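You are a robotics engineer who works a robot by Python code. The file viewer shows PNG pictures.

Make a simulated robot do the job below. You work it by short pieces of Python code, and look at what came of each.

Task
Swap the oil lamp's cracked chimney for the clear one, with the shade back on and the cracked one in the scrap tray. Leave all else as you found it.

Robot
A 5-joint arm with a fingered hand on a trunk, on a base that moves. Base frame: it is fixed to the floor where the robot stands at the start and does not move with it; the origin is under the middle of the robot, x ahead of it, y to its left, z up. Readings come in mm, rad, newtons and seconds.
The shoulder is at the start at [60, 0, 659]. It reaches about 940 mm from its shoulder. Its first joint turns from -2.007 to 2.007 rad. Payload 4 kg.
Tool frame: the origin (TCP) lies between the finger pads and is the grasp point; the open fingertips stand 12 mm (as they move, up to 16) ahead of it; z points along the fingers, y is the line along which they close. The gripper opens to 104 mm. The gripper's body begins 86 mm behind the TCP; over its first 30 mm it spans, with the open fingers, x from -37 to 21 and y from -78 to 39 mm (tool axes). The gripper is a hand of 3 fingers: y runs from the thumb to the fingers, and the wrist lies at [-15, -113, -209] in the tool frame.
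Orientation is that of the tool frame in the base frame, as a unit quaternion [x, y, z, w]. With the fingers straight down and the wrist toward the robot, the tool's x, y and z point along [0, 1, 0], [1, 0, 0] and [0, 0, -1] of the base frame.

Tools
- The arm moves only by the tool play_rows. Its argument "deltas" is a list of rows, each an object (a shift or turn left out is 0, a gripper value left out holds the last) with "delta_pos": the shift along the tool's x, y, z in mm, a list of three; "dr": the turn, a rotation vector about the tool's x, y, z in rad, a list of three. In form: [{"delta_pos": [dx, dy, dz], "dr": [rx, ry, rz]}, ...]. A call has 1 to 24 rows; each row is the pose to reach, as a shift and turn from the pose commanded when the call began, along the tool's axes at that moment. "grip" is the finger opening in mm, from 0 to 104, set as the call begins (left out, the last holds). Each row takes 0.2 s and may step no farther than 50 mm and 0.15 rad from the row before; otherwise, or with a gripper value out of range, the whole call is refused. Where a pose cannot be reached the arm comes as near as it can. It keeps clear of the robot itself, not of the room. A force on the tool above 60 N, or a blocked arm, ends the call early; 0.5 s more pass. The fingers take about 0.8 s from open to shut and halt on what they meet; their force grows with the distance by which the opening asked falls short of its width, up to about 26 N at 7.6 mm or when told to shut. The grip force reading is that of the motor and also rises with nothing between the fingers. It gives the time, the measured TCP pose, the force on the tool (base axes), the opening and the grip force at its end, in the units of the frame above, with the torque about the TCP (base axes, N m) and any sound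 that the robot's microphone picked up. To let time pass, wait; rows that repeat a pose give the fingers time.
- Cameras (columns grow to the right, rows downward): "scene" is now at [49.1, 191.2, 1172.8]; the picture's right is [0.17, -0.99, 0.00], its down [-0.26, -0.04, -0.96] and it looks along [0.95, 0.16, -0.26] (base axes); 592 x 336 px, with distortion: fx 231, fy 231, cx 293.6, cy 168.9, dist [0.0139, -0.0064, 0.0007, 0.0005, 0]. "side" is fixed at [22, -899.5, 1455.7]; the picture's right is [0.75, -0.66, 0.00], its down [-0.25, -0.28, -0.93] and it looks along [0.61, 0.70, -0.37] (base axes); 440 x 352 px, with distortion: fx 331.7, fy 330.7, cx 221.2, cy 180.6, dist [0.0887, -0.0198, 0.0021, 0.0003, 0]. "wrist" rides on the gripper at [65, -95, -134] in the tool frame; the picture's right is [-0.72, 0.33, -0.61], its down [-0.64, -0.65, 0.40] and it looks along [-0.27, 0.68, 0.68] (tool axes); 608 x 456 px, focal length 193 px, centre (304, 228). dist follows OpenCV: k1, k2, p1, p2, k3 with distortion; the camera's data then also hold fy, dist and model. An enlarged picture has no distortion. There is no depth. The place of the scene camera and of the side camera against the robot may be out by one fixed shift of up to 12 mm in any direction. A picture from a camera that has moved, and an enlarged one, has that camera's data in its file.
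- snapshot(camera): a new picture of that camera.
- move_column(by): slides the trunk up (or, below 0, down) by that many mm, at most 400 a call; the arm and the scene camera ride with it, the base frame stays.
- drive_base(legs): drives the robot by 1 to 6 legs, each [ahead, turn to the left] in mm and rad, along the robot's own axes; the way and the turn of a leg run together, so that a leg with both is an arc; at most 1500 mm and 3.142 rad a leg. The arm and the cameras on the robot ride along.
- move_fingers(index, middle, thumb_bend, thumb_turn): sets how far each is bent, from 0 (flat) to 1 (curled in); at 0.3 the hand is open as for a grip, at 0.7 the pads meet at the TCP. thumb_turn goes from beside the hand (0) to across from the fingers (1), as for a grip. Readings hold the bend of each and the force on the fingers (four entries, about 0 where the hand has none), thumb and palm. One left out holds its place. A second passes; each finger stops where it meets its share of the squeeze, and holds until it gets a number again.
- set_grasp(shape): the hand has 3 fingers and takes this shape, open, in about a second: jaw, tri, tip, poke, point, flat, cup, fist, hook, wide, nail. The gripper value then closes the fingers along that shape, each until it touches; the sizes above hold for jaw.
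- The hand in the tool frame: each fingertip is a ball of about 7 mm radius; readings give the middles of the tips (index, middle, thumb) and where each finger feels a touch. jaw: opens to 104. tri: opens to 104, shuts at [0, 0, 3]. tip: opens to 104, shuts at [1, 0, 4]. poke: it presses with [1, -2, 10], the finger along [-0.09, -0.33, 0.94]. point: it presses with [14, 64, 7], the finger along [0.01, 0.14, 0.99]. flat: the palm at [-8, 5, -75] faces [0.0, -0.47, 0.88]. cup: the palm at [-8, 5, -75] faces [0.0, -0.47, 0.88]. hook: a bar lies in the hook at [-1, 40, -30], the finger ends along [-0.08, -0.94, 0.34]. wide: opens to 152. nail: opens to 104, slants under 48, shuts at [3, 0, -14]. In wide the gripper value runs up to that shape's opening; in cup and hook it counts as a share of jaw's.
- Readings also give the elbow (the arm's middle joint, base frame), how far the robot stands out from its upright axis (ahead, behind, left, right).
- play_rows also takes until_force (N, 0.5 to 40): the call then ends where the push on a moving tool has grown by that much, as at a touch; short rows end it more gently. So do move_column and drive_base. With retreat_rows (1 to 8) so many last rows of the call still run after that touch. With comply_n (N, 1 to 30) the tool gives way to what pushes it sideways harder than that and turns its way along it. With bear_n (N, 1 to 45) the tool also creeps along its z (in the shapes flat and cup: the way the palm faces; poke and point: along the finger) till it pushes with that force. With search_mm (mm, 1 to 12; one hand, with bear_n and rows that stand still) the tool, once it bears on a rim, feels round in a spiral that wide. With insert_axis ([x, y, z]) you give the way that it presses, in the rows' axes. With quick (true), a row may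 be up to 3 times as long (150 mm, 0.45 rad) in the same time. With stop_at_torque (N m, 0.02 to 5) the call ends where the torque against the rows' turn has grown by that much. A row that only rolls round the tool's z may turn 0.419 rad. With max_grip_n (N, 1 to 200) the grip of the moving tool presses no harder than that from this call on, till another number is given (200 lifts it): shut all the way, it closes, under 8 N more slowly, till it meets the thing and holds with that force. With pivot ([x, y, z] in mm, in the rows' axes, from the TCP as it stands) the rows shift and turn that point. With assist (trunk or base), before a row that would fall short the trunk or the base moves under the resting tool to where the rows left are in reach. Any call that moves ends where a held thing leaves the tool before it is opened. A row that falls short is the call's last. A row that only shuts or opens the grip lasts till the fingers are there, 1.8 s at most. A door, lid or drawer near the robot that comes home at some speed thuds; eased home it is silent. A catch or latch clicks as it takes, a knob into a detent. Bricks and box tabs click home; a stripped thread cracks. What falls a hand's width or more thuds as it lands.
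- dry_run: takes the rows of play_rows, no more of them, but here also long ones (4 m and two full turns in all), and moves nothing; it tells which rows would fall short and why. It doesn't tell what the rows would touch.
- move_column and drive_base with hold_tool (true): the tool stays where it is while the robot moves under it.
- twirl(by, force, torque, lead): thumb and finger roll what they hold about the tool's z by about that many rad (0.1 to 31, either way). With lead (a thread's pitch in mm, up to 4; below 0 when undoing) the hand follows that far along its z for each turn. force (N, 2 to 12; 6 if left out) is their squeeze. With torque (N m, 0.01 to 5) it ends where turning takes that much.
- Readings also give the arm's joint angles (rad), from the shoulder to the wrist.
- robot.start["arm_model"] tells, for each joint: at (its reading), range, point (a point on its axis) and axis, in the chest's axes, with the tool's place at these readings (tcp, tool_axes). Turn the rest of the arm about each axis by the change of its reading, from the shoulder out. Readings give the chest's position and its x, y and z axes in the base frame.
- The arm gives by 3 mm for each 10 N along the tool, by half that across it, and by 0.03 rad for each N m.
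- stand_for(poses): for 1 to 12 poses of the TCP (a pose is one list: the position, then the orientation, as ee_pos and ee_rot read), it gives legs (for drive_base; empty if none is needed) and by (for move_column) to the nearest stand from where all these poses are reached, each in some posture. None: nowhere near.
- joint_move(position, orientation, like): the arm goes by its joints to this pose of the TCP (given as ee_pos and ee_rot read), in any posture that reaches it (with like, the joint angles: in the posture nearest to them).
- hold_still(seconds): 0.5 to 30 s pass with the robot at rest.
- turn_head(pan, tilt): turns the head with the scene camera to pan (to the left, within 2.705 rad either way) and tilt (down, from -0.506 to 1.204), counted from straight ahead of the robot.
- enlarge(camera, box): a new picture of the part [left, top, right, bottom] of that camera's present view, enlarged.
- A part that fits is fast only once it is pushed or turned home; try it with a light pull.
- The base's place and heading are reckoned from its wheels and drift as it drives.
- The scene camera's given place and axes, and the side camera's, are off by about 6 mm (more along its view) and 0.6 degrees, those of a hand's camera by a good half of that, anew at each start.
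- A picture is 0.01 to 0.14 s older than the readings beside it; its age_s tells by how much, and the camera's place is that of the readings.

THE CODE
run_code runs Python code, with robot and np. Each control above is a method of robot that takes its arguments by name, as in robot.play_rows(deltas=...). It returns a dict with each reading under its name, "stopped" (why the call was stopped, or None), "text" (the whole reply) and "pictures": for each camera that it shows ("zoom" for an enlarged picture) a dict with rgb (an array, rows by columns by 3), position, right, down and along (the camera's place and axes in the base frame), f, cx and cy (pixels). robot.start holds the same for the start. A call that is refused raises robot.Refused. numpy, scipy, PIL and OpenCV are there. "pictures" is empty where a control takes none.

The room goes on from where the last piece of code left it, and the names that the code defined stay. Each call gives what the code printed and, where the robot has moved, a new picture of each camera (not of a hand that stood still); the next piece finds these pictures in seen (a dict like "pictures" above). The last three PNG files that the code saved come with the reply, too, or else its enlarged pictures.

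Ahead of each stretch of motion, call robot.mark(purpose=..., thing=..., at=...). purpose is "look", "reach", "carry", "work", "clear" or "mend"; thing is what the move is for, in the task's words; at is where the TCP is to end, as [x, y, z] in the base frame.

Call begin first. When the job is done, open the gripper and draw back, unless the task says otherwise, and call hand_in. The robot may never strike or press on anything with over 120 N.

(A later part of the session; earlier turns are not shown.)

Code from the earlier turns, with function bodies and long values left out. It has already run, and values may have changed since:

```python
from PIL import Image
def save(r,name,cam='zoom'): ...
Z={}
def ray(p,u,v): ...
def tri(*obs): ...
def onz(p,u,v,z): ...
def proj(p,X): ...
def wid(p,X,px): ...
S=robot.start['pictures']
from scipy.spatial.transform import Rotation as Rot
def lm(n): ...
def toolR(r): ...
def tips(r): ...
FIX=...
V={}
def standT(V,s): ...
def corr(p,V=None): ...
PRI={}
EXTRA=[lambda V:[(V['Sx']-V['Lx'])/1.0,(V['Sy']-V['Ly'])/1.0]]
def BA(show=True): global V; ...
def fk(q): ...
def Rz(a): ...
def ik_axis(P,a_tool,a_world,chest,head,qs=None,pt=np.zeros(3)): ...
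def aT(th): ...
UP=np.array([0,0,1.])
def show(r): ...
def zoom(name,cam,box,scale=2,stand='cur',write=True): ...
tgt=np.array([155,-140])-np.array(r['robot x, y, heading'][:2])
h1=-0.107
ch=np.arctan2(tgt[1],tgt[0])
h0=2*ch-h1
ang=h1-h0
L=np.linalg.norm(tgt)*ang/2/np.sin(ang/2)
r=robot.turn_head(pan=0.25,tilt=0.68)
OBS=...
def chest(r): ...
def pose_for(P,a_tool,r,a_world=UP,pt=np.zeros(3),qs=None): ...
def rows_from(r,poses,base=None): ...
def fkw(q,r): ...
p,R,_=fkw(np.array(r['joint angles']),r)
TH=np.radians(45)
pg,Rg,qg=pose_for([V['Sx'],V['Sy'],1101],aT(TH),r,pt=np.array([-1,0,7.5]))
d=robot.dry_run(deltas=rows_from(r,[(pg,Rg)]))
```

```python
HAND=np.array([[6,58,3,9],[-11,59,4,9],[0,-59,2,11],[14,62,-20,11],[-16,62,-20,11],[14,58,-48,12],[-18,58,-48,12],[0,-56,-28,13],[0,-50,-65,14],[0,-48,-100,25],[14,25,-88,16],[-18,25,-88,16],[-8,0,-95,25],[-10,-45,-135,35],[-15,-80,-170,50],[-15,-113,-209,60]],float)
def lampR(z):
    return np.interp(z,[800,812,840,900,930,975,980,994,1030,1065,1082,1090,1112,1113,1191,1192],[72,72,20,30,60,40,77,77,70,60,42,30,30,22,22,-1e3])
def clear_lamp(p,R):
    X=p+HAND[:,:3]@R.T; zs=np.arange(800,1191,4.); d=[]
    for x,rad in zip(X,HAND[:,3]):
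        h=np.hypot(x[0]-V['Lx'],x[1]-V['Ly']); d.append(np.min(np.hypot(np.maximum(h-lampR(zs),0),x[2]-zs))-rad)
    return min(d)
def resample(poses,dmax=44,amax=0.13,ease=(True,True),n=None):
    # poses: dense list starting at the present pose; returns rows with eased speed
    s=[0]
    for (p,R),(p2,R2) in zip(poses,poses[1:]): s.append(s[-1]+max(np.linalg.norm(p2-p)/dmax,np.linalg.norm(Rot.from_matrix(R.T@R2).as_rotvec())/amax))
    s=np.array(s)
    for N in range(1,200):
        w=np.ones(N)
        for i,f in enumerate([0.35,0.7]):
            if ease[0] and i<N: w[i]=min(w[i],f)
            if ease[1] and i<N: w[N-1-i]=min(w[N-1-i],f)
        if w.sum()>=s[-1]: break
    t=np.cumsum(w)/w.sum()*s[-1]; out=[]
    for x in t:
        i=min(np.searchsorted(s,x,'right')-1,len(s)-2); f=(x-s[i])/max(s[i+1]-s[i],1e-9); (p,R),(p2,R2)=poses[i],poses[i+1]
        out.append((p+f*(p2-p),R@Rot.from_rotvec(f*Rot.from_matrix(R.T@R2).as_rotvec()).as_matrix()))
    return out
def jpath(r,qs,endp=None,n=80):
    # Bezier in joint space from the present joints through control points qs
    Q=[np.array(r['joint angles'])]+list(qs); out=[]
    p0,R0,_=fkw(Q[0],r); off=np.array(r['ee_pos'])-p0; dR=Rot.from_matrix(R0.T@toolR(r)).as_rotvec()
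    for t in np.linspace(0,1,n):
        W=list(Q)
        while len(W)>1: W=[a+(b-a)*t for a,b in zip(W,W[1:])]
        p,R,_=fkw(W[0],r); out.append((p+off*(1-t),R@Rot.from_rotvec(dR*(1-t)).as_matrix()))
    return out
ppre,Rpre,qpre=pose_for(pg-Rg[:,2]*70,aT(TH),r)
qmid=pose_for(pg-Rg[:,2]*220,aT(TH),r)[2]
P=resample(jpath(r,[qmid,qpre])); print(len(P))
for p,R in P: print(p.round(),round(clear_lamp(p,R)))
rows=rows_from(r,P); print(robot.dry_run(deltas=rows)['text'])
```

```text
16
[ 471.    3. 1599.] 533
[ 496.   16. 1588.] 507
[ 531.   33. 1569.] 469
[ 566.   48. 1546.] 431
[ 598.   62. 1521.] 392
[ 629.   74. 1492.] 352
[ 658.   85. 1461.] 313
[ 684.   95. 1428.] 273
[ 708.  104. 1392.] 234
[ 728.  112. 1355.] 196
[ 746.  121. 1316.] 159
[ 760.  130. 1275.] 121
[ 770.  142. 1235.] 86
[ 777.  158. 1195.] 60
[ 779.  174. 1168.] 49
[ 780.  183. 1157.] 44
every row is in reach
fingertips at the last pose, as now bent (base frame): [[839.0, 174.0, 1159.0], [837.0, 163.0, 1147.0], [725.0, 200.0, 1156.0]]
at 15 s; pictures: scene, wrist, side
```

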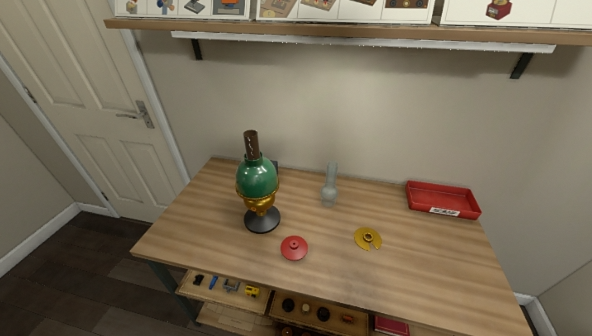

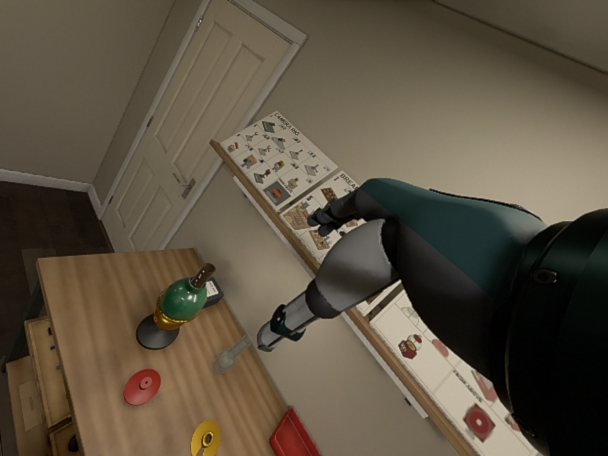

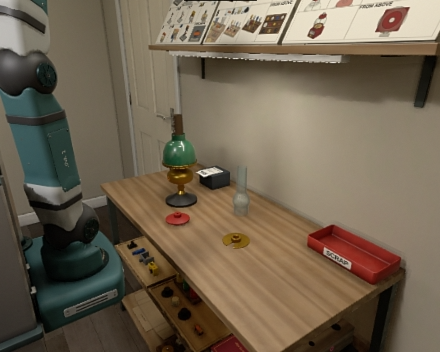

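```python
robot.mark(purpose='reach',thing='shade',at=[float(x) for x in ppre])
r=robot.play_rows(deltas=rows,grip=80); show(r)
print('aim',ppre,'rot err',Rot.from_matrix(Rpre.T@toolR(r)).as_rotvec())
def zat(name,cam,X,half,scale=2,write=True):
    p=robot.snapshot(camera=cam)['pictures'][cam]; u,v=proj(p,X)[0]; H,W=p['rgb'].shape[:2]
    hh=half; hw=half*W/H
    u=np.clip(u,hw,W-hw); v=np.clip(v,hh,H-hh)
    return zoom(name,cam,[u-hw,v-hh,u+hw,v+hh],scale,write=write)
zat('r1','scene',[791,215,1140],35); zat('r2','side',[791,215,1140],32); zat('r3','wrist',[791,236,1140],110)
rpre=r
```

```text
{'stopped': None, 'clock': 18.8, 'ee_pos': [784.0, 183.5, 1155.6], 'contact_force': [0.1, 0.1, 0.0], 'moment': [0.03, 0.0, 0.0], 'width': 82.5, 'grasp_force': 0.0, 'finger forces': [0.1, 0.0, 0.0, 0.0, 0.0, 0.1], 'fingertips': [[5.9, 47.1, 3.2], [-10.8, 47.5, 3.7], [0.0, -48.0, 2.9]], 'joint angles': [-0.602, 0.246, 0.0, 1.669, 0.0, 0.251, 1.03], 'chest position': [160.4, -150.4, 1058.3], 'robot x, y, heading': [164.6, -147.7, -0.118]}
["joints allow a turn about the tool's z of: [0.0, 0.0]"]
aim [ 779.572  183.166 1156.505] rot err [-0.004  0.003  0.001]
at 19 s; pictures: scene, wrist, side, r1.png, r2.png, r3.png
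```

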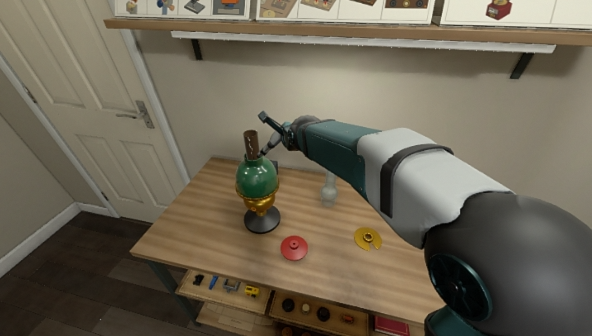

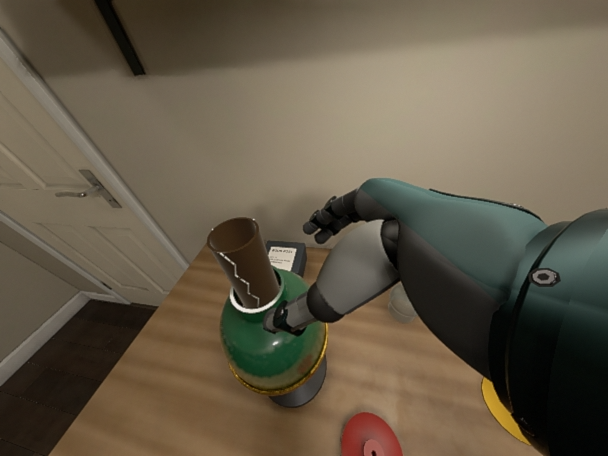

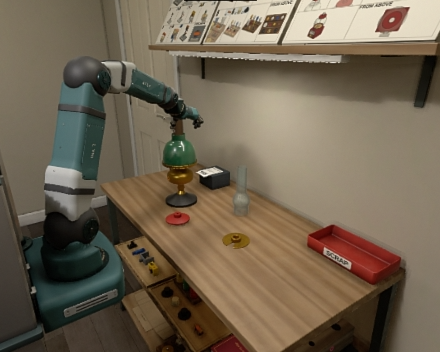

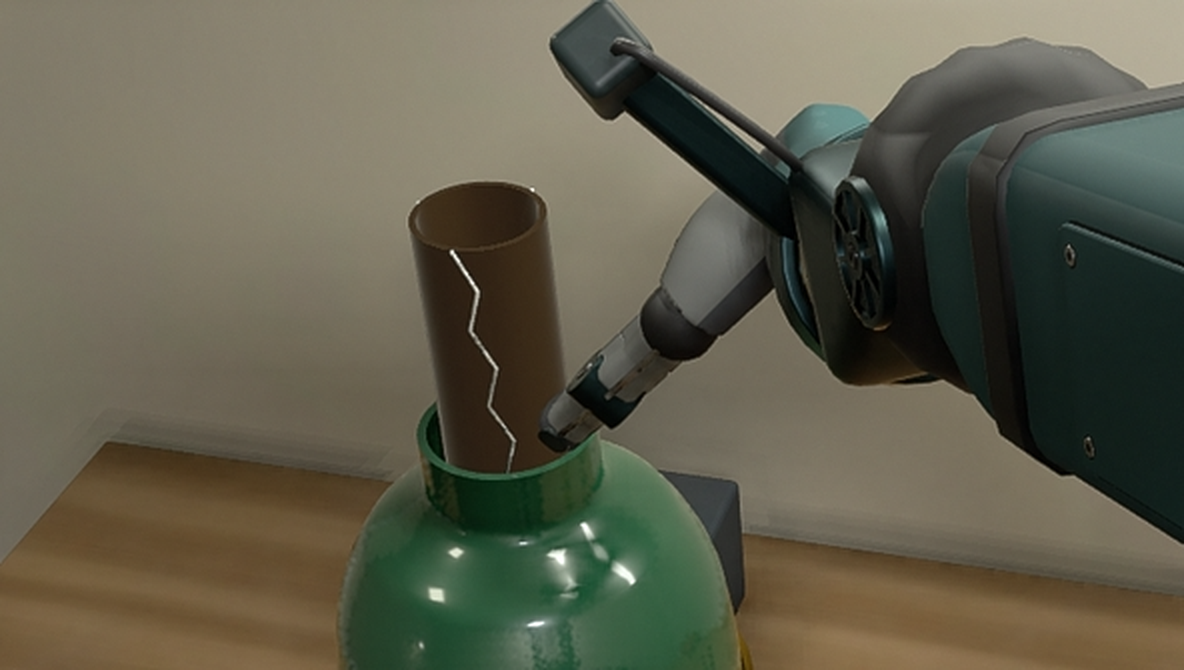

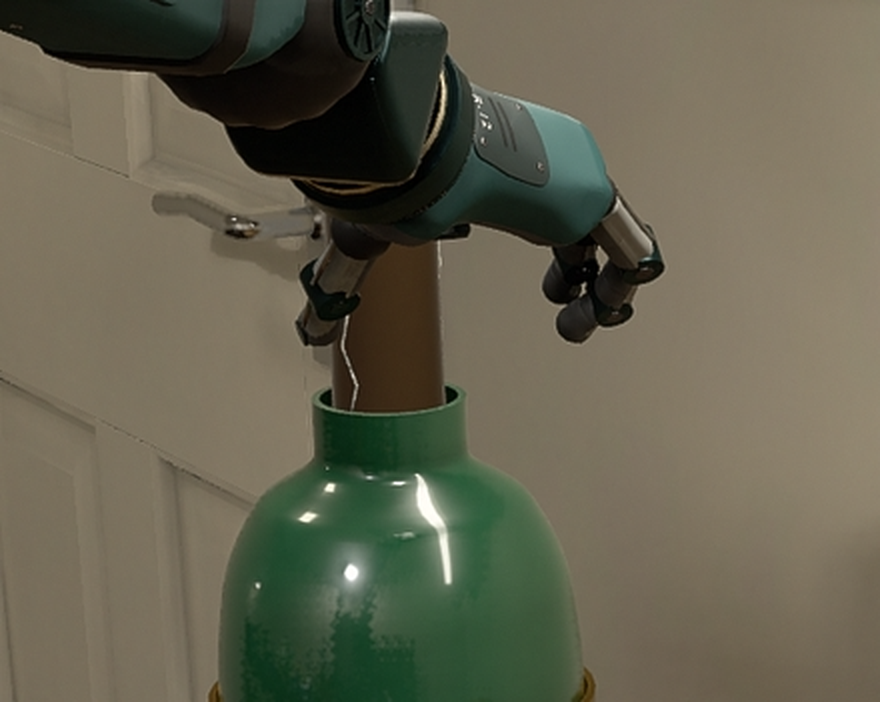

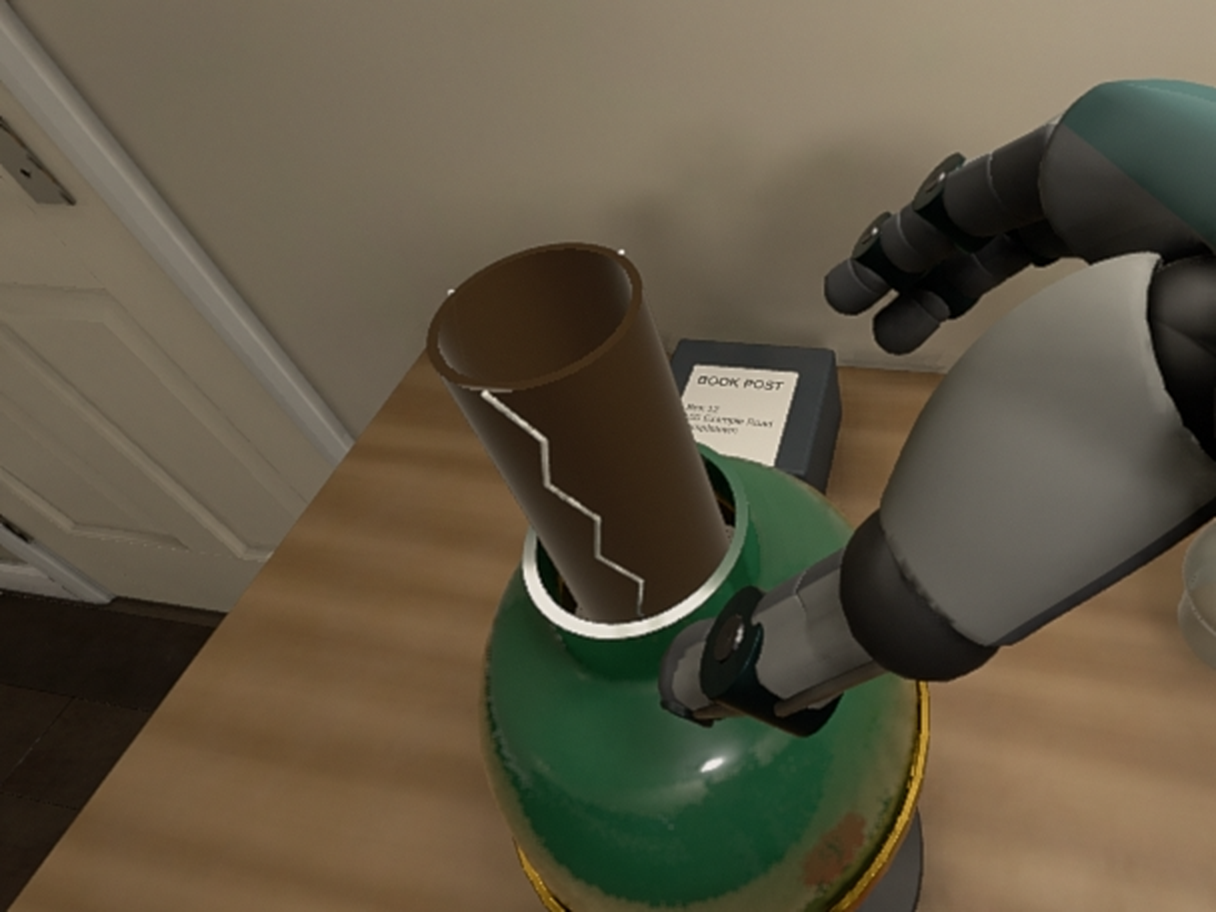

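```python
r=robot.snapshot(camera='wrist'); show(r)
from PIL import ImageDraw
def circ(c,rad,n=120,ax=UP):
    e1=np.cross(ax,[1,0,0.01]); e1/=np.linalg.norm(e1); e2=np.cross(ax,e1); t=np.linspace(0,2*np.pi,n)
    return np.array(c)+rad*(np.outer(np.cos(t),e1)+np.outer(np.sin(t),e2))
def overlay(name,curves=(),pts=(),out=None,crop=None,mag=1):
    p=corr(Z[name]); im=Image.fromarray(p['rgb']); s=p['scale']*mag; im=im.resize((im.width*s,im.height*s),Image.BICUBIC); p['scale']=s; d=ImageDraw.Draw(im)
    for c in curves:
        for u,v in proj(p,c)[::2]: d.point((u,v),fill=(255,0,255)); d.point((u+1,v),fill=(255,0,255))
    for X in pts:
        u,v=proj(p,X)[0]; d.line((u-6,v,u+6,v),fill=(255,255,0)); d.line((u,v-6,u,v+6),fill=(255,255,0))
    if crop: im=im.crop([c*mag for c in crop])
    im.save((out or name+'_o')+'.png')
cur=[circ([V['Lx'],V['Ly'],V['ctop']],21.2),circ([V['Sx'],V['Sy'],V['stop']],29.2),circ([V['Sx'],V['Sy'],V['stop']-23],29.2)]
overlay('r1',cur,tips(r),crop=(330,150,730,560),mag=2);overlay('r2',cur,tips(r),crop=(260,200,680,500),mag=2);overlay('r3',cur,tips(r),crop=(400,200,1000,750),mag=2)
```

```text
{'stopped': None}
['taken']
Traceback (most recent call last):
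  File "code18", line 16, in <module>
    overlay('r1',cur,tips(r),crop=(330,150,730,560),mag=2);overlay('r2',cur,tips(r),crop=(260,200,680,500),mag=2);overlay('r3',cur,tips(r),crop=(400,200,1000,750),mag=2)
                     ~~~~^^^
  File "code9", line 25, in tips
    def tips(r): return np.array(r['ee_pos'])+np.array(r['fingertips'])@toolR(r).T
                                 ~^^^^^^^^^^
KeyError: 'ee_pos'
at 19 s; pictures: none, as the robot has not moved
```

```python
print(r['pictures']['wrist']['position'],rpre['pictures']['wrist']['position'],Z['r3']['position'])
r=rpre
print(np.array(r['ee_pos'])+toolR(r)@np.array([65,-95,-134]), fkw(np.array(r['joint angles']),r)[0])
overlay('r1',cur,tips(r),crop=(330,150,730,560),mag=2);overlay('r2',cur,tips(r),crop=(260,200,680,500),mag=2);overlay('r3',cur,tips(r),crop=(400,200,1000,750),mag=2)
```

```text
Traceback (most recent call last):
  File "code19", line 2, in <module>
    print(r['pictures']['wrist']['position'],rpre['pictures']['wrist']['position'],Z['r3']['position'])
                                             ~~~~~~~~~~~~~~~~^^^^^^^^^
KeyError: 'wrist'
at 19 s; pictures: none, as the robot has not moved
```

```python
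r=rpre
print(Z['r3']['position'],np.array(r['ee_pos'])+toolR(r)@np.array([65,-95,-134]), fkw(np.array(r['joint angles']),r)[0])
print(toolR(robot.start).T@(S['wrist']['position']-np.array(robot.start['ee_pos'])))
overlay('r1',cur,tips(r),crop=(330,150,730,560),mag=2);overlay('r2',cur,tips(r),crop=(260,200,680,500),mag=2);overlay('r3',cur,tips(r),crop=(400,200,1000,750),mag=2)
```

```text
[ 678.5  162.8 1295.2] [ 679.067  161.312 1295.966] [ 783.932  182.114 1157.612]
[  65.491  -95.653 -132.335]
at 19 s; pictures: r1_o.png, r2_o.png, r3_o.png
```

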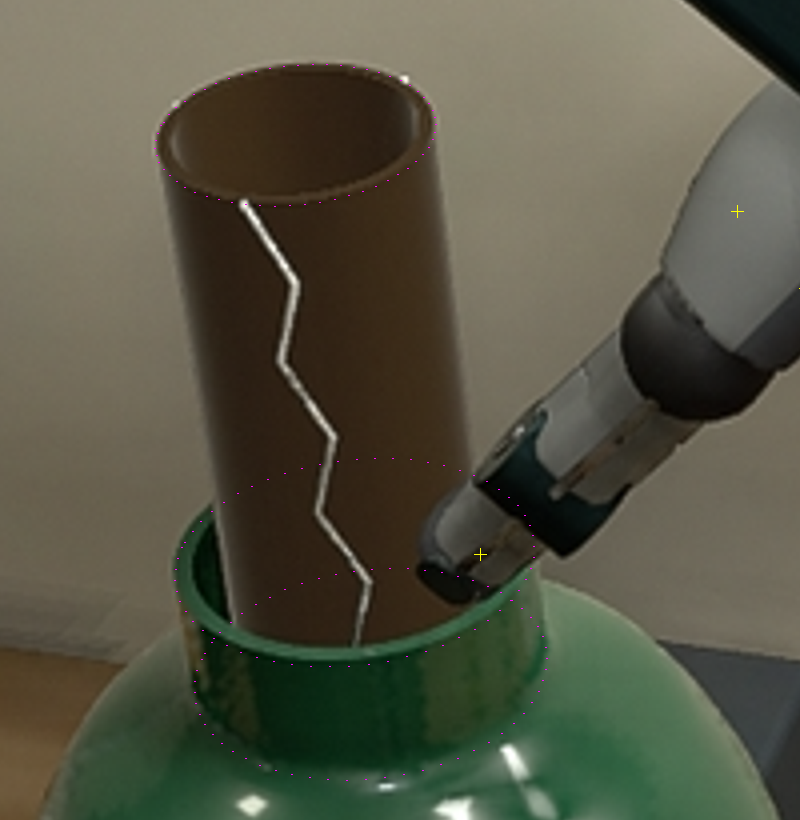

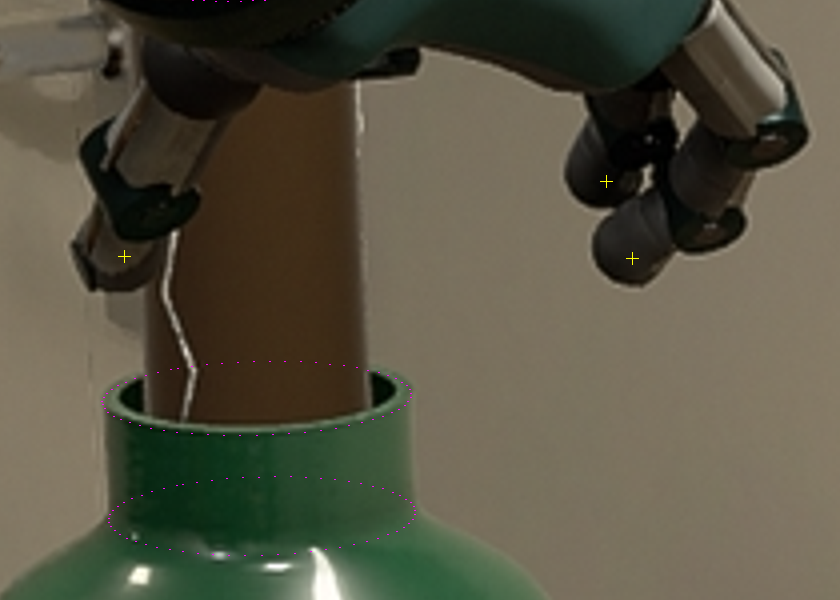

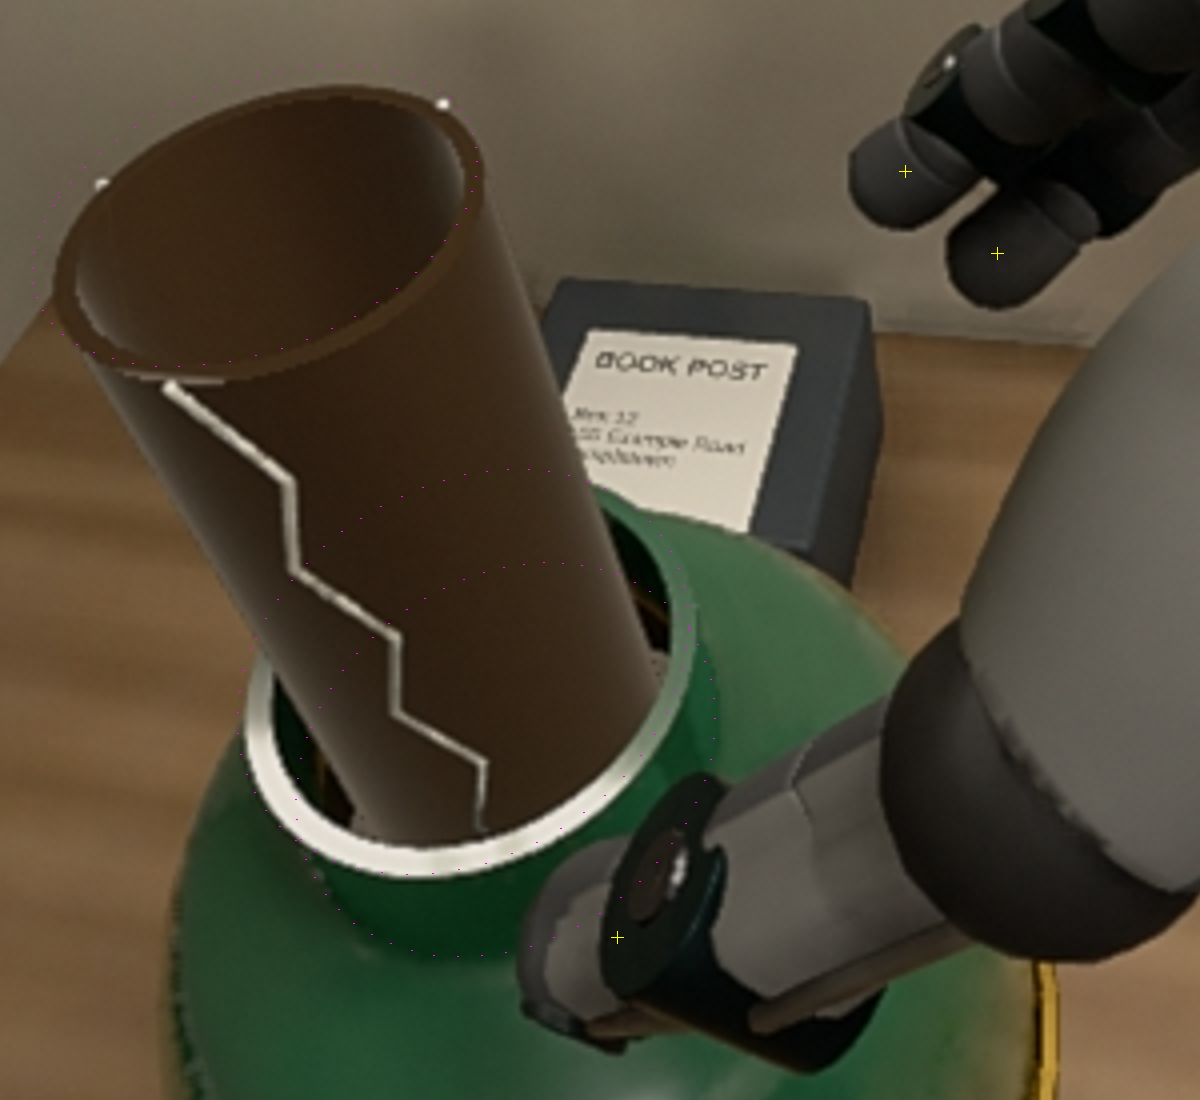

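```python
CR={'r1':[(452,252),(478,292),(470,330),(497,369),(489,406),(515,440)],'r3':[(485,393),(545,441),(547,485),(598,518),(598,556),(642,582)],'a':[(590,61),(607,100),(595,140),(612,180),(600,219),(617,259)],'d':[(361,82),(372,121),(368,158),(380,198),(376,233),(388,272)]}
for k,l in CR.items():
    for i,(u,v) in enumerate(l):
        if i: OBS.append((f'cr{i}',k,u,v,1.5))
OBS+=[('ctop','r1',478,216.5),('stop','r2',389.5,399)]
t1=tips(rpre)
FIX+=[(t1[0],1,'r3',851.5,287.5,2),(t1[1],1,'r3',899.5,328,2),(t1[0],1,'r2',562,286,1.5),(t1[1],1,'r2',575.5,323,1.5)]
CIRC=[('r3',('Lx','Ly','ctop','rt'),[(427,345),(570,243),(642,290),(490,391),(450,293),(600,356),(435,367),(625,254)]),
      ('r3',('Sx','Sy','stop','rs'),[(522,565),(610,638),(748,520),(700,446),(548,616),(700,606),(735,565)]),
      ('r1',('Lx','Ly','ctop','rt'),[(408,221),(548,210),(485,182),(470,251)]),
      ('r1',('Sx','Sy','stop','rs'),[(417,437),(500,481),(440,468),(570,460),(437,403)])]
V['rt']=21.2;V['rs']=29.2
def circres(W):
    out=[]
    for k,(x,y,z,rad),pts in CIRC:
        p=corr(Z[k],W)
        for u,v in pts:
            o,d=ray(p,u,v); X=o+d*(W[z]-o[2])/d[2]; c=np.array([W[x],W[y],W[z]]); n=(X-c)/np.linalg.norm(X-c); X0=c+n*W[rad]
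            a,b=proj(p,[X0,X0+np.cross(UP,n)]); t=(b-a)/np.linalg.norm(b-a); e=np.array([u,v])-a; out.append((e[0]*t[1]-e[1]*t[0])/1.5)
    return out
EXTRA.append(circres)
sd=BA(); print(V['rt'],V['rs'],np.round(circres(V),1))
```

```text
res ('ntop', 'w1', 947, 564) [ 2.3 -0.6]
res ('nbot', 'c', 564, 568) [-0.9 -2. ]
res ('nbot', 'w1', 703, 750) [-1.6 -2.6]
res ('cone', 'p3', 265, 478) [ 1.  -2.3]
res ('n2', 'p3', 750, 533) [-2.1  0.5]
res ('stop', 'q1', 555, 201) [-0.7 -2.3]
res ('btop', 'q1', 604, 547, 2) [-0.  -2.9]
fix s1 [ 2.9 -4.1]
fix s1 [-1.2 -3.9]
fix w3 [-0.   2.8]
fix w3 [2.5 1.1]
fix l [-0.5  0.6]
fix l [ 1.2 -0.5]
fix r3 [ 2.2 -0.8]
fix r3 [ 0.1 -0.5]
fix r2 [-0.5 -0.1]
fix r2 [-0.6  1.3]
cost 62.19228503121387 287
{'scenet0': (np.float64(6.2), np.float64(0.5)), 'scener0': (np.float64(-1.8), np.float64(0.8)), 'scenet1': (np.float64(-6.8), np.float64(0.6)), 'scener1': (np.float64(5.5), np.float64(0.7)), 'scenet2': (np.float64(-4.5), np.float64(0.6)), 'scener2': (np.float64(11.7), np.float64(0.6)), 'sidet0': (np.float64(2.7), np.float64(2.0)), 'sider0': (np.float64(-0.4), np.float64(0.9)), 'sidet1': (np.float64(6.5), np.float64(1.4)), 'sider1': (np.float64(4.7), np.float64(1.5)), 'sidet2': (np.float64(-1.6), np.float64(2.1)), 'sider2': (np.float64(-1.1), np.float64(0.8)), 'wristt0': (np.float64(1.9), np.float64(0.3)), 'wristr0': (np.float64(-4.2), np.float64(0.7)), 'wristt1': (np.float64(-0.8), np.float64(0.3)), 'wristr1': (np.float64(-9.1), np.float64(0.6)), 'wristt2': (np.float64(4.4), np.float64(0.6)), 'wristr2': (np.float64(8.0), np.float64(0.7)), 'Lx': (np.float64(791.2), np.float64(0.4)), 'Ly': (np.float64(235.4), np.float64(0.4)), 'ring': (np.float64(991.0), np.float64(0.6)), 'T': (np.float64(800.2), np.float64(1.0)), 'Sx': (np.float64(791.1), np.float64(0.4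)), 'Sy': (np.float64(235.7), np.float64(0.4)), 'stop': (np.float64(1110.3), np.float64(0.4)), 'Nx': (np.float64(913.7), np.float64(0.6)), 'Ny': (np.float64(-23.2), np.float64(0.5)), 'ntop': (np.float64(1005.2), np.float64(0.6)), 'ctop': (np.float64(1190.0), np.float64(0.4)), 'st0x': (np.float64(4.1), np.float64(0.6)), 'st0y': (np.float64(-2.6), np.float64(0.8)), 'st0a': (np.float64(-2.7), np.float64(0.9))}
20.839060405207963 29.130784200899885 [ 0.4  1.   0.6 -0.2 -0.2 -0.3  0.4 -0.8 -1.9  0.8 -0.3  0.6  0.4 -0.3 -0.5 -0.7 -1.  -0.2  0.7 -0.2  0.4  0.8  0.5 -0.1]
at 19 s; pictures: none, as the robot has not moved
```

```python
import re,json,copy
def cmd_tips(rows):
    t=robot.dry_run(deltas=rows)['text']; return np.array(json.loads(re.search(r'\(base frame\): (\[\[.*\]\])',t).group(1))),t.split('\n')[0]
def cmd_off(r,n=8):
    # mean offset of the commanded pose from the measured one, by dithered dry runs (nothing moves)
    rng=np.random.default_rng(0); E=[]
    for i in range(n):
        d=rng.uniform(-1,1,3); T,_=cmd_tips([{'delta_pos':[float(x) for x in d]}]); E.append(T-(tips(r)+toolR(r)@d))
    return np.mean(E,0)
print(cmd_off(r))
print(ppre+np.array(r['fingertips'])@Rpre.T, tips(r))
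```

```text
[[-2.597  0.727  0.96 ]
 [-2.982  0.101  1.155]
 [-2.747 -0.008  1.511]]
[[ 826.717  177.057 1158.415]
 [ 824.107  165.896 1146.253]
 [ 733.778  197.7   1154.454]] [[ 831.116  177.218 1157.629]
 [ 828.5    166.094 1145.434]
 [ 738.266  198.203 1153.452]]
at 19 s; pictures: scene, wrist, side
```

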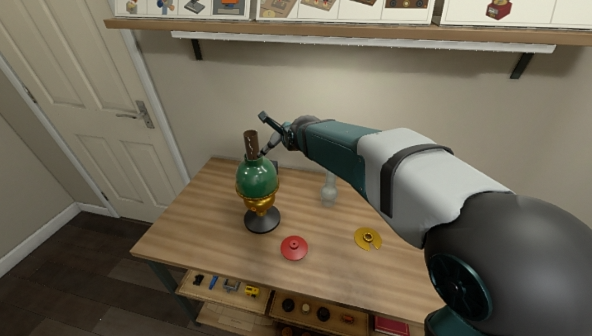

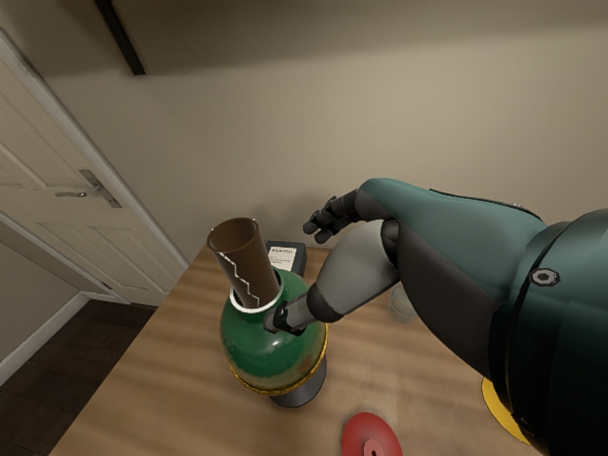

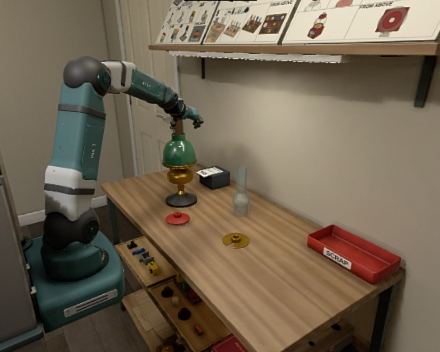

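```python
def get_cmd(r):
    A=[]
    for i in range(3):
        d=np.eye(3)[i]*1500
        T,_=cmd_tips([{'delta_pos':[float(x) for x in d]}]); A.append(T.mean(0))
    rng=np.random.default_rng(1); E=[]
    for i in range(8):
        d=rng.uniform(-1,1,3); T,_=cmd_tips([{'delta_pos':[float(x) for x in d]}]); E.append(T.mean(0)-toolR(r)@d)
    m=np.mean(E,0); R=np.array([(a-m)/1500 for a in A]).T; u,_,vt=np.linalg.svd(R); R=u@vt
    return m-R@np.mean(r['fingertips'],0),R
CMD=get_cmd(r); print(CMD[0],Rot.from_matrix(CMD[1]@toolR(r).T).as_rotvec())
def go(poses,check=True,**kw):
    global r,CMD
    rows=rows_from(r,poses,CMD)
    if check:
        t=robot.dry_run(deltas=rows)['text'].split('\n')[0]
        if 'every row' not in t: print(t); raise RuntimeError(t)
    r=robot.play_rows(deltas=rows,**kw); show(r)
    CMD=get_cmd(r)
    print('cmd',CMD[0],'meas-cmd',np.array(r['ee_pos'])-CMD[0],Rot.from_matrix(toolR(r)@CMD[1].T).as_rotvec(),'cmd-last row',CMD[0]-poses[-1][0])
    return r
def cpath(points,a_tool,n=6,start=True):
    # Cartesian polyline of TCP points with the tool axis a_tool kept upright
    out=[CMD] if start else []; q=None
    for X in points:
        p,R,q=pose_for(X,a_tool,r,qs=q); out.append((p,R))
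    return out
def line(a,b,n=5): return [np.array(a)+(np.array(b)-np.array(a))*t for t in np.linspace(0,1,n+1)[1:]]
pg,Rg,qg=pose_for([V['Sx'],V['Sy'],1104],aT(TH),r,pt=np.array([0.7,0,0.7])); print('grasp',pg)
off=np.array(r['ee_pos'])-CMD[0]
P=resample(cpath(line(CMD[0],pg-off),aT(TH)),dmax=18)
robot.mark(purpose='reach',thing='shade',at=[float(x) for x in pg])
go(P)
print(tips(r))
zat('t1','scene',[791,236,1120],28); zat('t2','side',[791,236,1120],28); zat('t3','wrist',[791,236,1120],90)
```

```text
[ 781.411  183.792 1156.927] [-0.001  0.002  0.001]
grasp [ 790.89   234.749 1104.   ]
{'stopped': None, 'clock': 20.5, 'ee_pos': [788.7, 233.5, 1106.1], 'contact_force': [-0.3, 0.1, 0.5], 'moment': [0.02, 0.0, 0.03], 'width': 82.5, 'grasp_force': 0.0, 'finger forces': [0.0, 0.0, 0.0, 0.1, 0.1, 0.0], 'fingertips': [[5.9, 47.1, 3.2], [-10.8, 47.5, 3.7], [0.0, -48.0, 2.9]], 'joint angles': [-0.663, 0.379, 0.0, 1.625, 0.0, 0.168, 1.028], 'chest position': [160.4, -150.4, 1058.3], 'robot x, y, heading': [164.6, -147.7, -0.118]}
["joints allow a turn about the tool's z of: [0.0, 0.0]"]
cmd [ 788.252  235.037 1105.222] meas-cmd [ 0.448 -1.537  0.878] [-0.002  0.001 -0.001] cmd-last row [-0.05  -0.004 -0.105]
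[[ 836.124  230.204 1107.975]
 [ 834.171  218.885 1095.835]
 [ 742.124  245.286 1104.067]]
at 21 s; pictures: scene, wrist, side, t1.png, t2.png, t3.png
```

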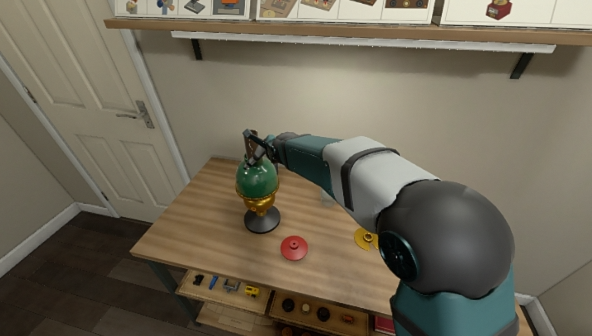

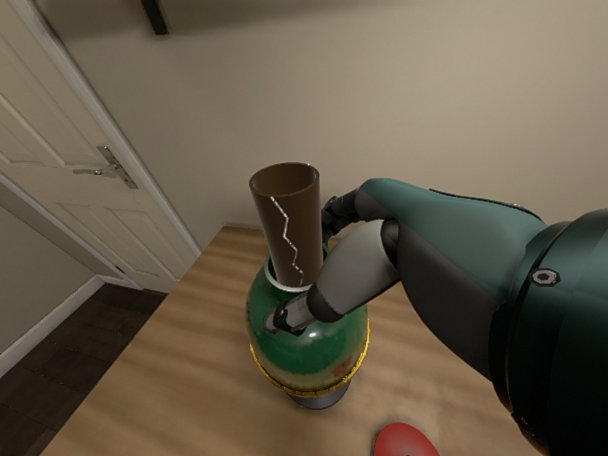

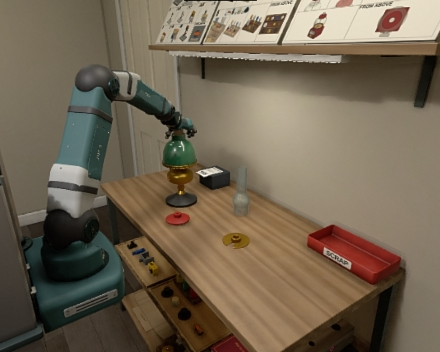

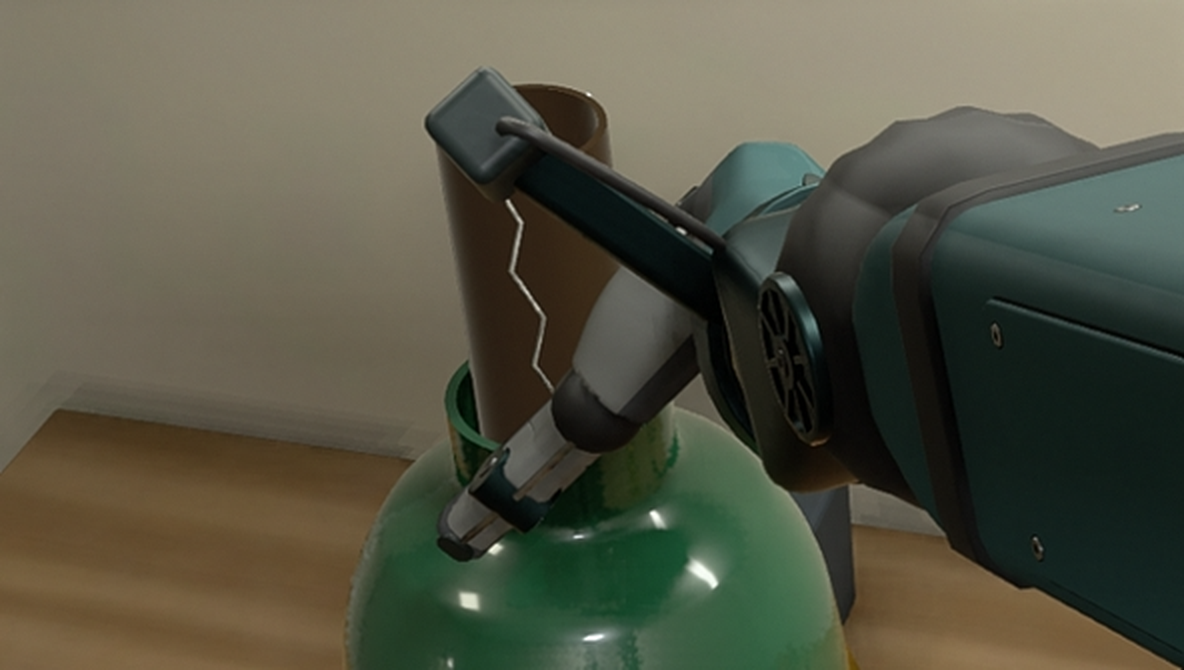

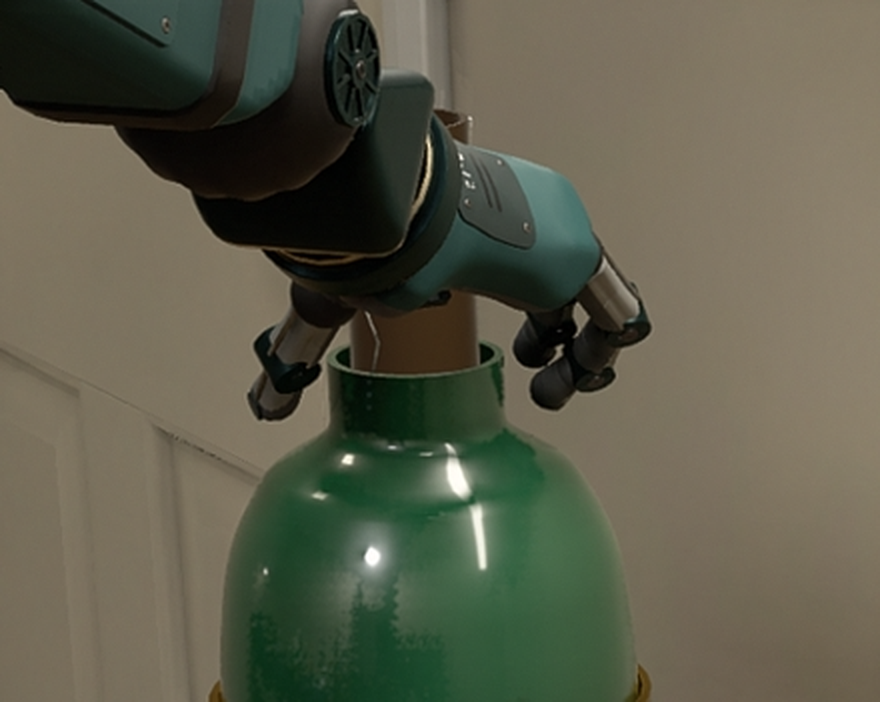

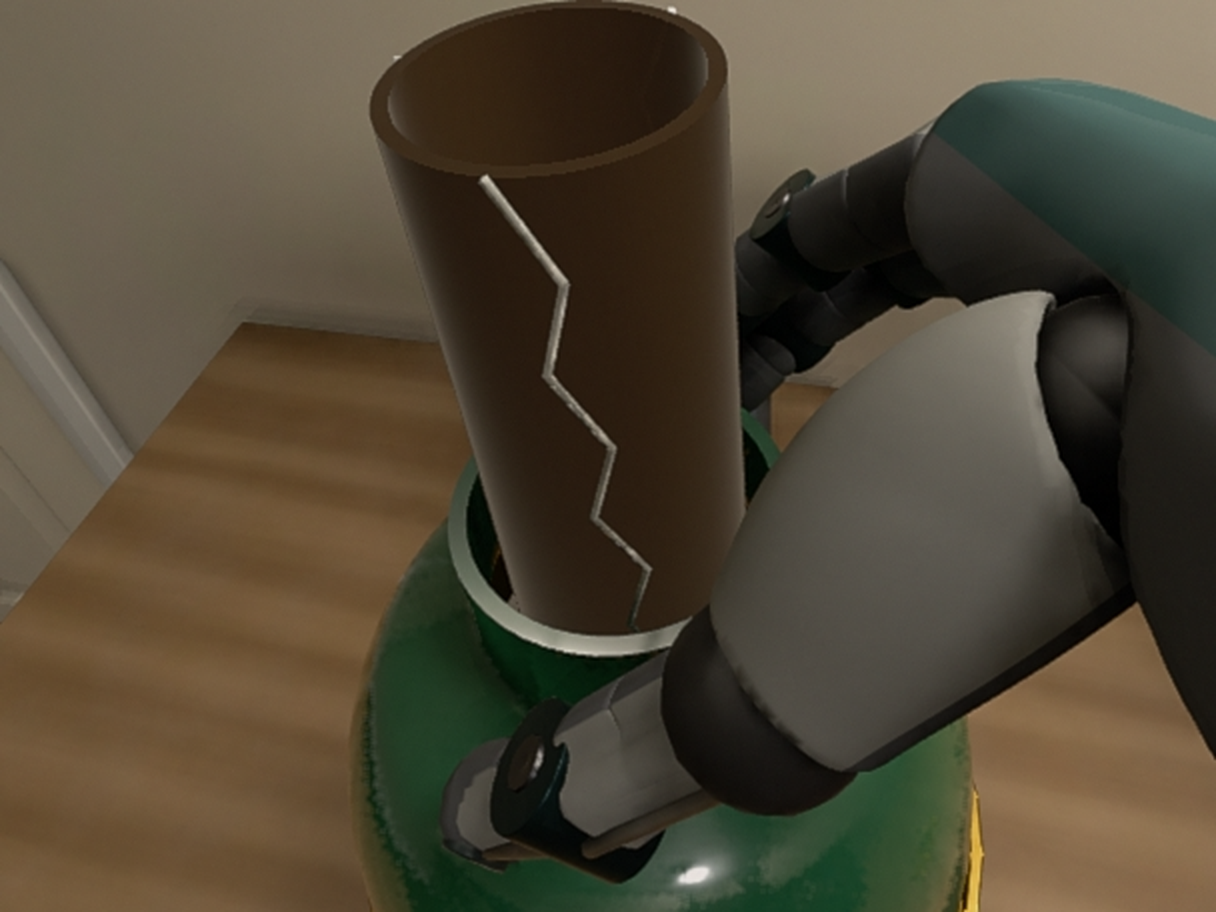

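```python
for i,(u,v) in enumerate([(485,179),(565,285),(548,375),(612,447),(595,517),(648,570)]):
    if i: OBS.append((f'cr{i}','t3',u,v,2.5))
CIRC.append(('t3',('Sx','Sy','stop','rs'),[(448,520),(610,656),(520,637),(471,460),(757,420),(470,594)]))
CIRC.append(('t3',('Lx','Ly','ctop','rt'),[(370,108),(728,66),(510,177),(590,1)]))
sd=BA(False); print({k:round(float(V[k]),1) for k in 'Lx Ly Sx Sy stop ctop rs rt T Nx Ny'.split()})
pg,Rg,qg=pose_for([V['Sx'],V['Sy'],V['stop']-6.3],aT(TH),r,pt=np.array([0.7,0,0.7])); print(pg)
go([(pg+[0,0.6,-0.5],Rg)])
```

```text
{'Lx': 791.2, 'Ly': 234.8, 'Sx': 791.1, 'Sy': 235.1, 'stop': 1110.5, 'ctop': 1189.9, 'rs': 29.0, 'rt': 20.8, 'T': 800.7, 'Nx': 913.6, 'Ny': -23.9}
[ 790.945  234.139 1104.171]
{'stopped': None, 'clock': 21.1, 'ee_pos': [792.7, 234.5, 1103.9], 'contact_force': [0.7, -0.1, -0.1], 'moment': [0.0, 0.02, -0.01], 'width': 82.5, 'grasp_force': 0.0, 'finger forces': [0.1, 0.0, 0.0, 0.1, 0.1, 0.0], 'fingertips': [[5.9, 47.1, 3.2], [-10.8, 47.5, 3.7], [0.0, -48.0, 2.9]], 'joint angles': [-0.663, 0.387, 0.0, 1.618, 0.0, 0.168, 1.026], 'chest position': [160.6, -150.3, 1058.3], 'robot x, y, heading': [164.6, -147.7, -0.118]}
["joints allow a turn about the tool's z of: [0.0, 0.0]"]
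cmd [ 790.925  234.711 1103.636] meas-cmd [ 1.775 -0.211  0.264] [-0.002  0.002 -0.001] cmd-last row [-0.02  -0.028 -0.036]
at 21 s; pictures: scene, wrist, side
```

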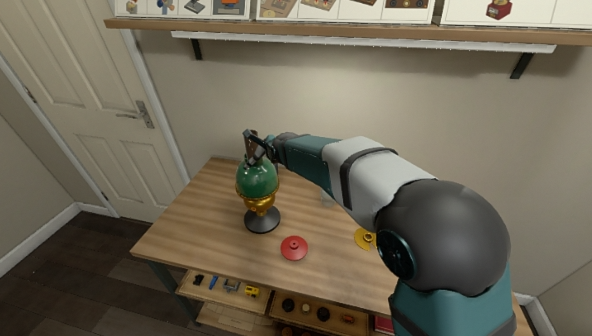

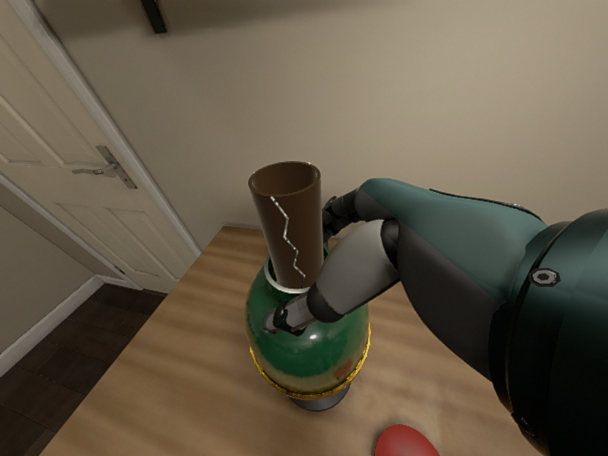

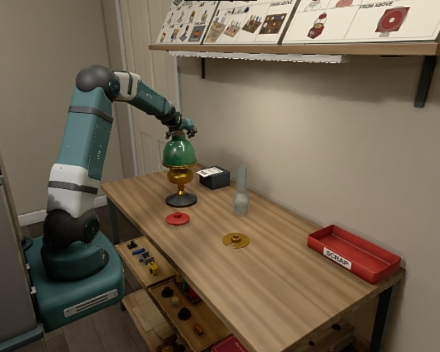

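```python
robot.mark(purpose='reach',thing='shade',at=[float(x) for x in CMD[0]])
go([CMD],check=False,grip=0,max_grip_n=14); print(r['text']); print(tips(r))
rg=r
zat('u1','scene',[791,236,1080],45); zat('u2','side',[791,236,1080],36); zat('u3','wrist',[791,236,1120],90)
```

```text
{'stopped': None, 'clock': 23.4, 'ee_pos': [792.9, 234.0, 1104.0], 'contact_force': [-0.3, 0.8, 0.1], 'moment': [-0.06, -0.07, -0.01], 'width': 51.3, 'grasp_force': 14.6, 'finger forces': [8.7, 5.3, 0.0, 0.0, 13.3, 0.0], 'fingertips': [[6.4, 29.9, 3.6], [-10.9, 31.7, 3.8], [0.4, -36.4, 3.3]], 'joint angles': [-0.661, 0.387, 0.0, 1.62, 0.0, 0.166, 1.025], 'chest position': [160.4, -150.3, 1058.3], 'robot x, y, heading': [164.6, -147.7, -0.118]}
['mean force: [0.11, 0.01, -0.02]', 'touch: [[4.7, 25.7, 2.7], [-13.9, 28.9, 9.9], [-0.3, -32.2, 3.3]]', "joints allow a turn about the tool's z of: [0.0, 0.0]"]
cmd [ 790.655  234.516 1103.659] meas-cmd [ 2.245 -0.516  0.341] [-0.003 -0.001 -0.002] cmd-last row [-0.269 -0.195  0.023]
clock: 23.4
ee_pos: [792.9, 234.0, 1104.0]
ee_rot: [0.718, 0.582, 0.297, -0.239]
contact_force: [-0.3, 0.8, 0.1]
mean force: [0.11, 0.01, -0.02]
moment: [-0.06, -0.07, -0.01]
width: 51.3
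grasp_force: 14.6
shape: jaw
bend: [0.53, 0.52, 0.48, 1.0]
finger forces: [8.7, 5.3, 0.0, 0.0, 13.3, 0.0]
fingertips: [[6.4, 29.9, 3.6], [-10.9, 31.7, 3.8], [0.4, -36.4, 3.3]]
touch: [[4.7, 25.7, 2.7], [-13.9, 28.9, 9.9], [-0.3, -32.2, 3.3]]
joint angles: [-0.661, 0.387, 0.0, 1.62, 0.0, 0.166, 1.025]
elbow: [358.4, -70.7, 1356.3]
joints allow a turn about the tool's z of: [0.0, 0.0]
trunk travel left (down, up): [-570.0, 420.0]
robot x, y, heading: [164.6, -147.7, -0.118]
stands out: [645.0, 286.0, 473.0, 326.0]
chest position: [160.4, -150.3, 1058.3]
chest axes: [[0.9931, -0.1172, 0.0], [0.1172, 0.9931, -0.0002], [0.0, 0.0002, 1.0]]
head pan, tilt: [0.25, 0.681]
[[ 823.613  234.705 1106.034]
 [ 822.882  222.461 1093.7  ]
 [ 757.844  244.122 1101.85 ]]
at 23 s; pictures: scene, wrist, side, u1.png, u2.png, u3.png
```

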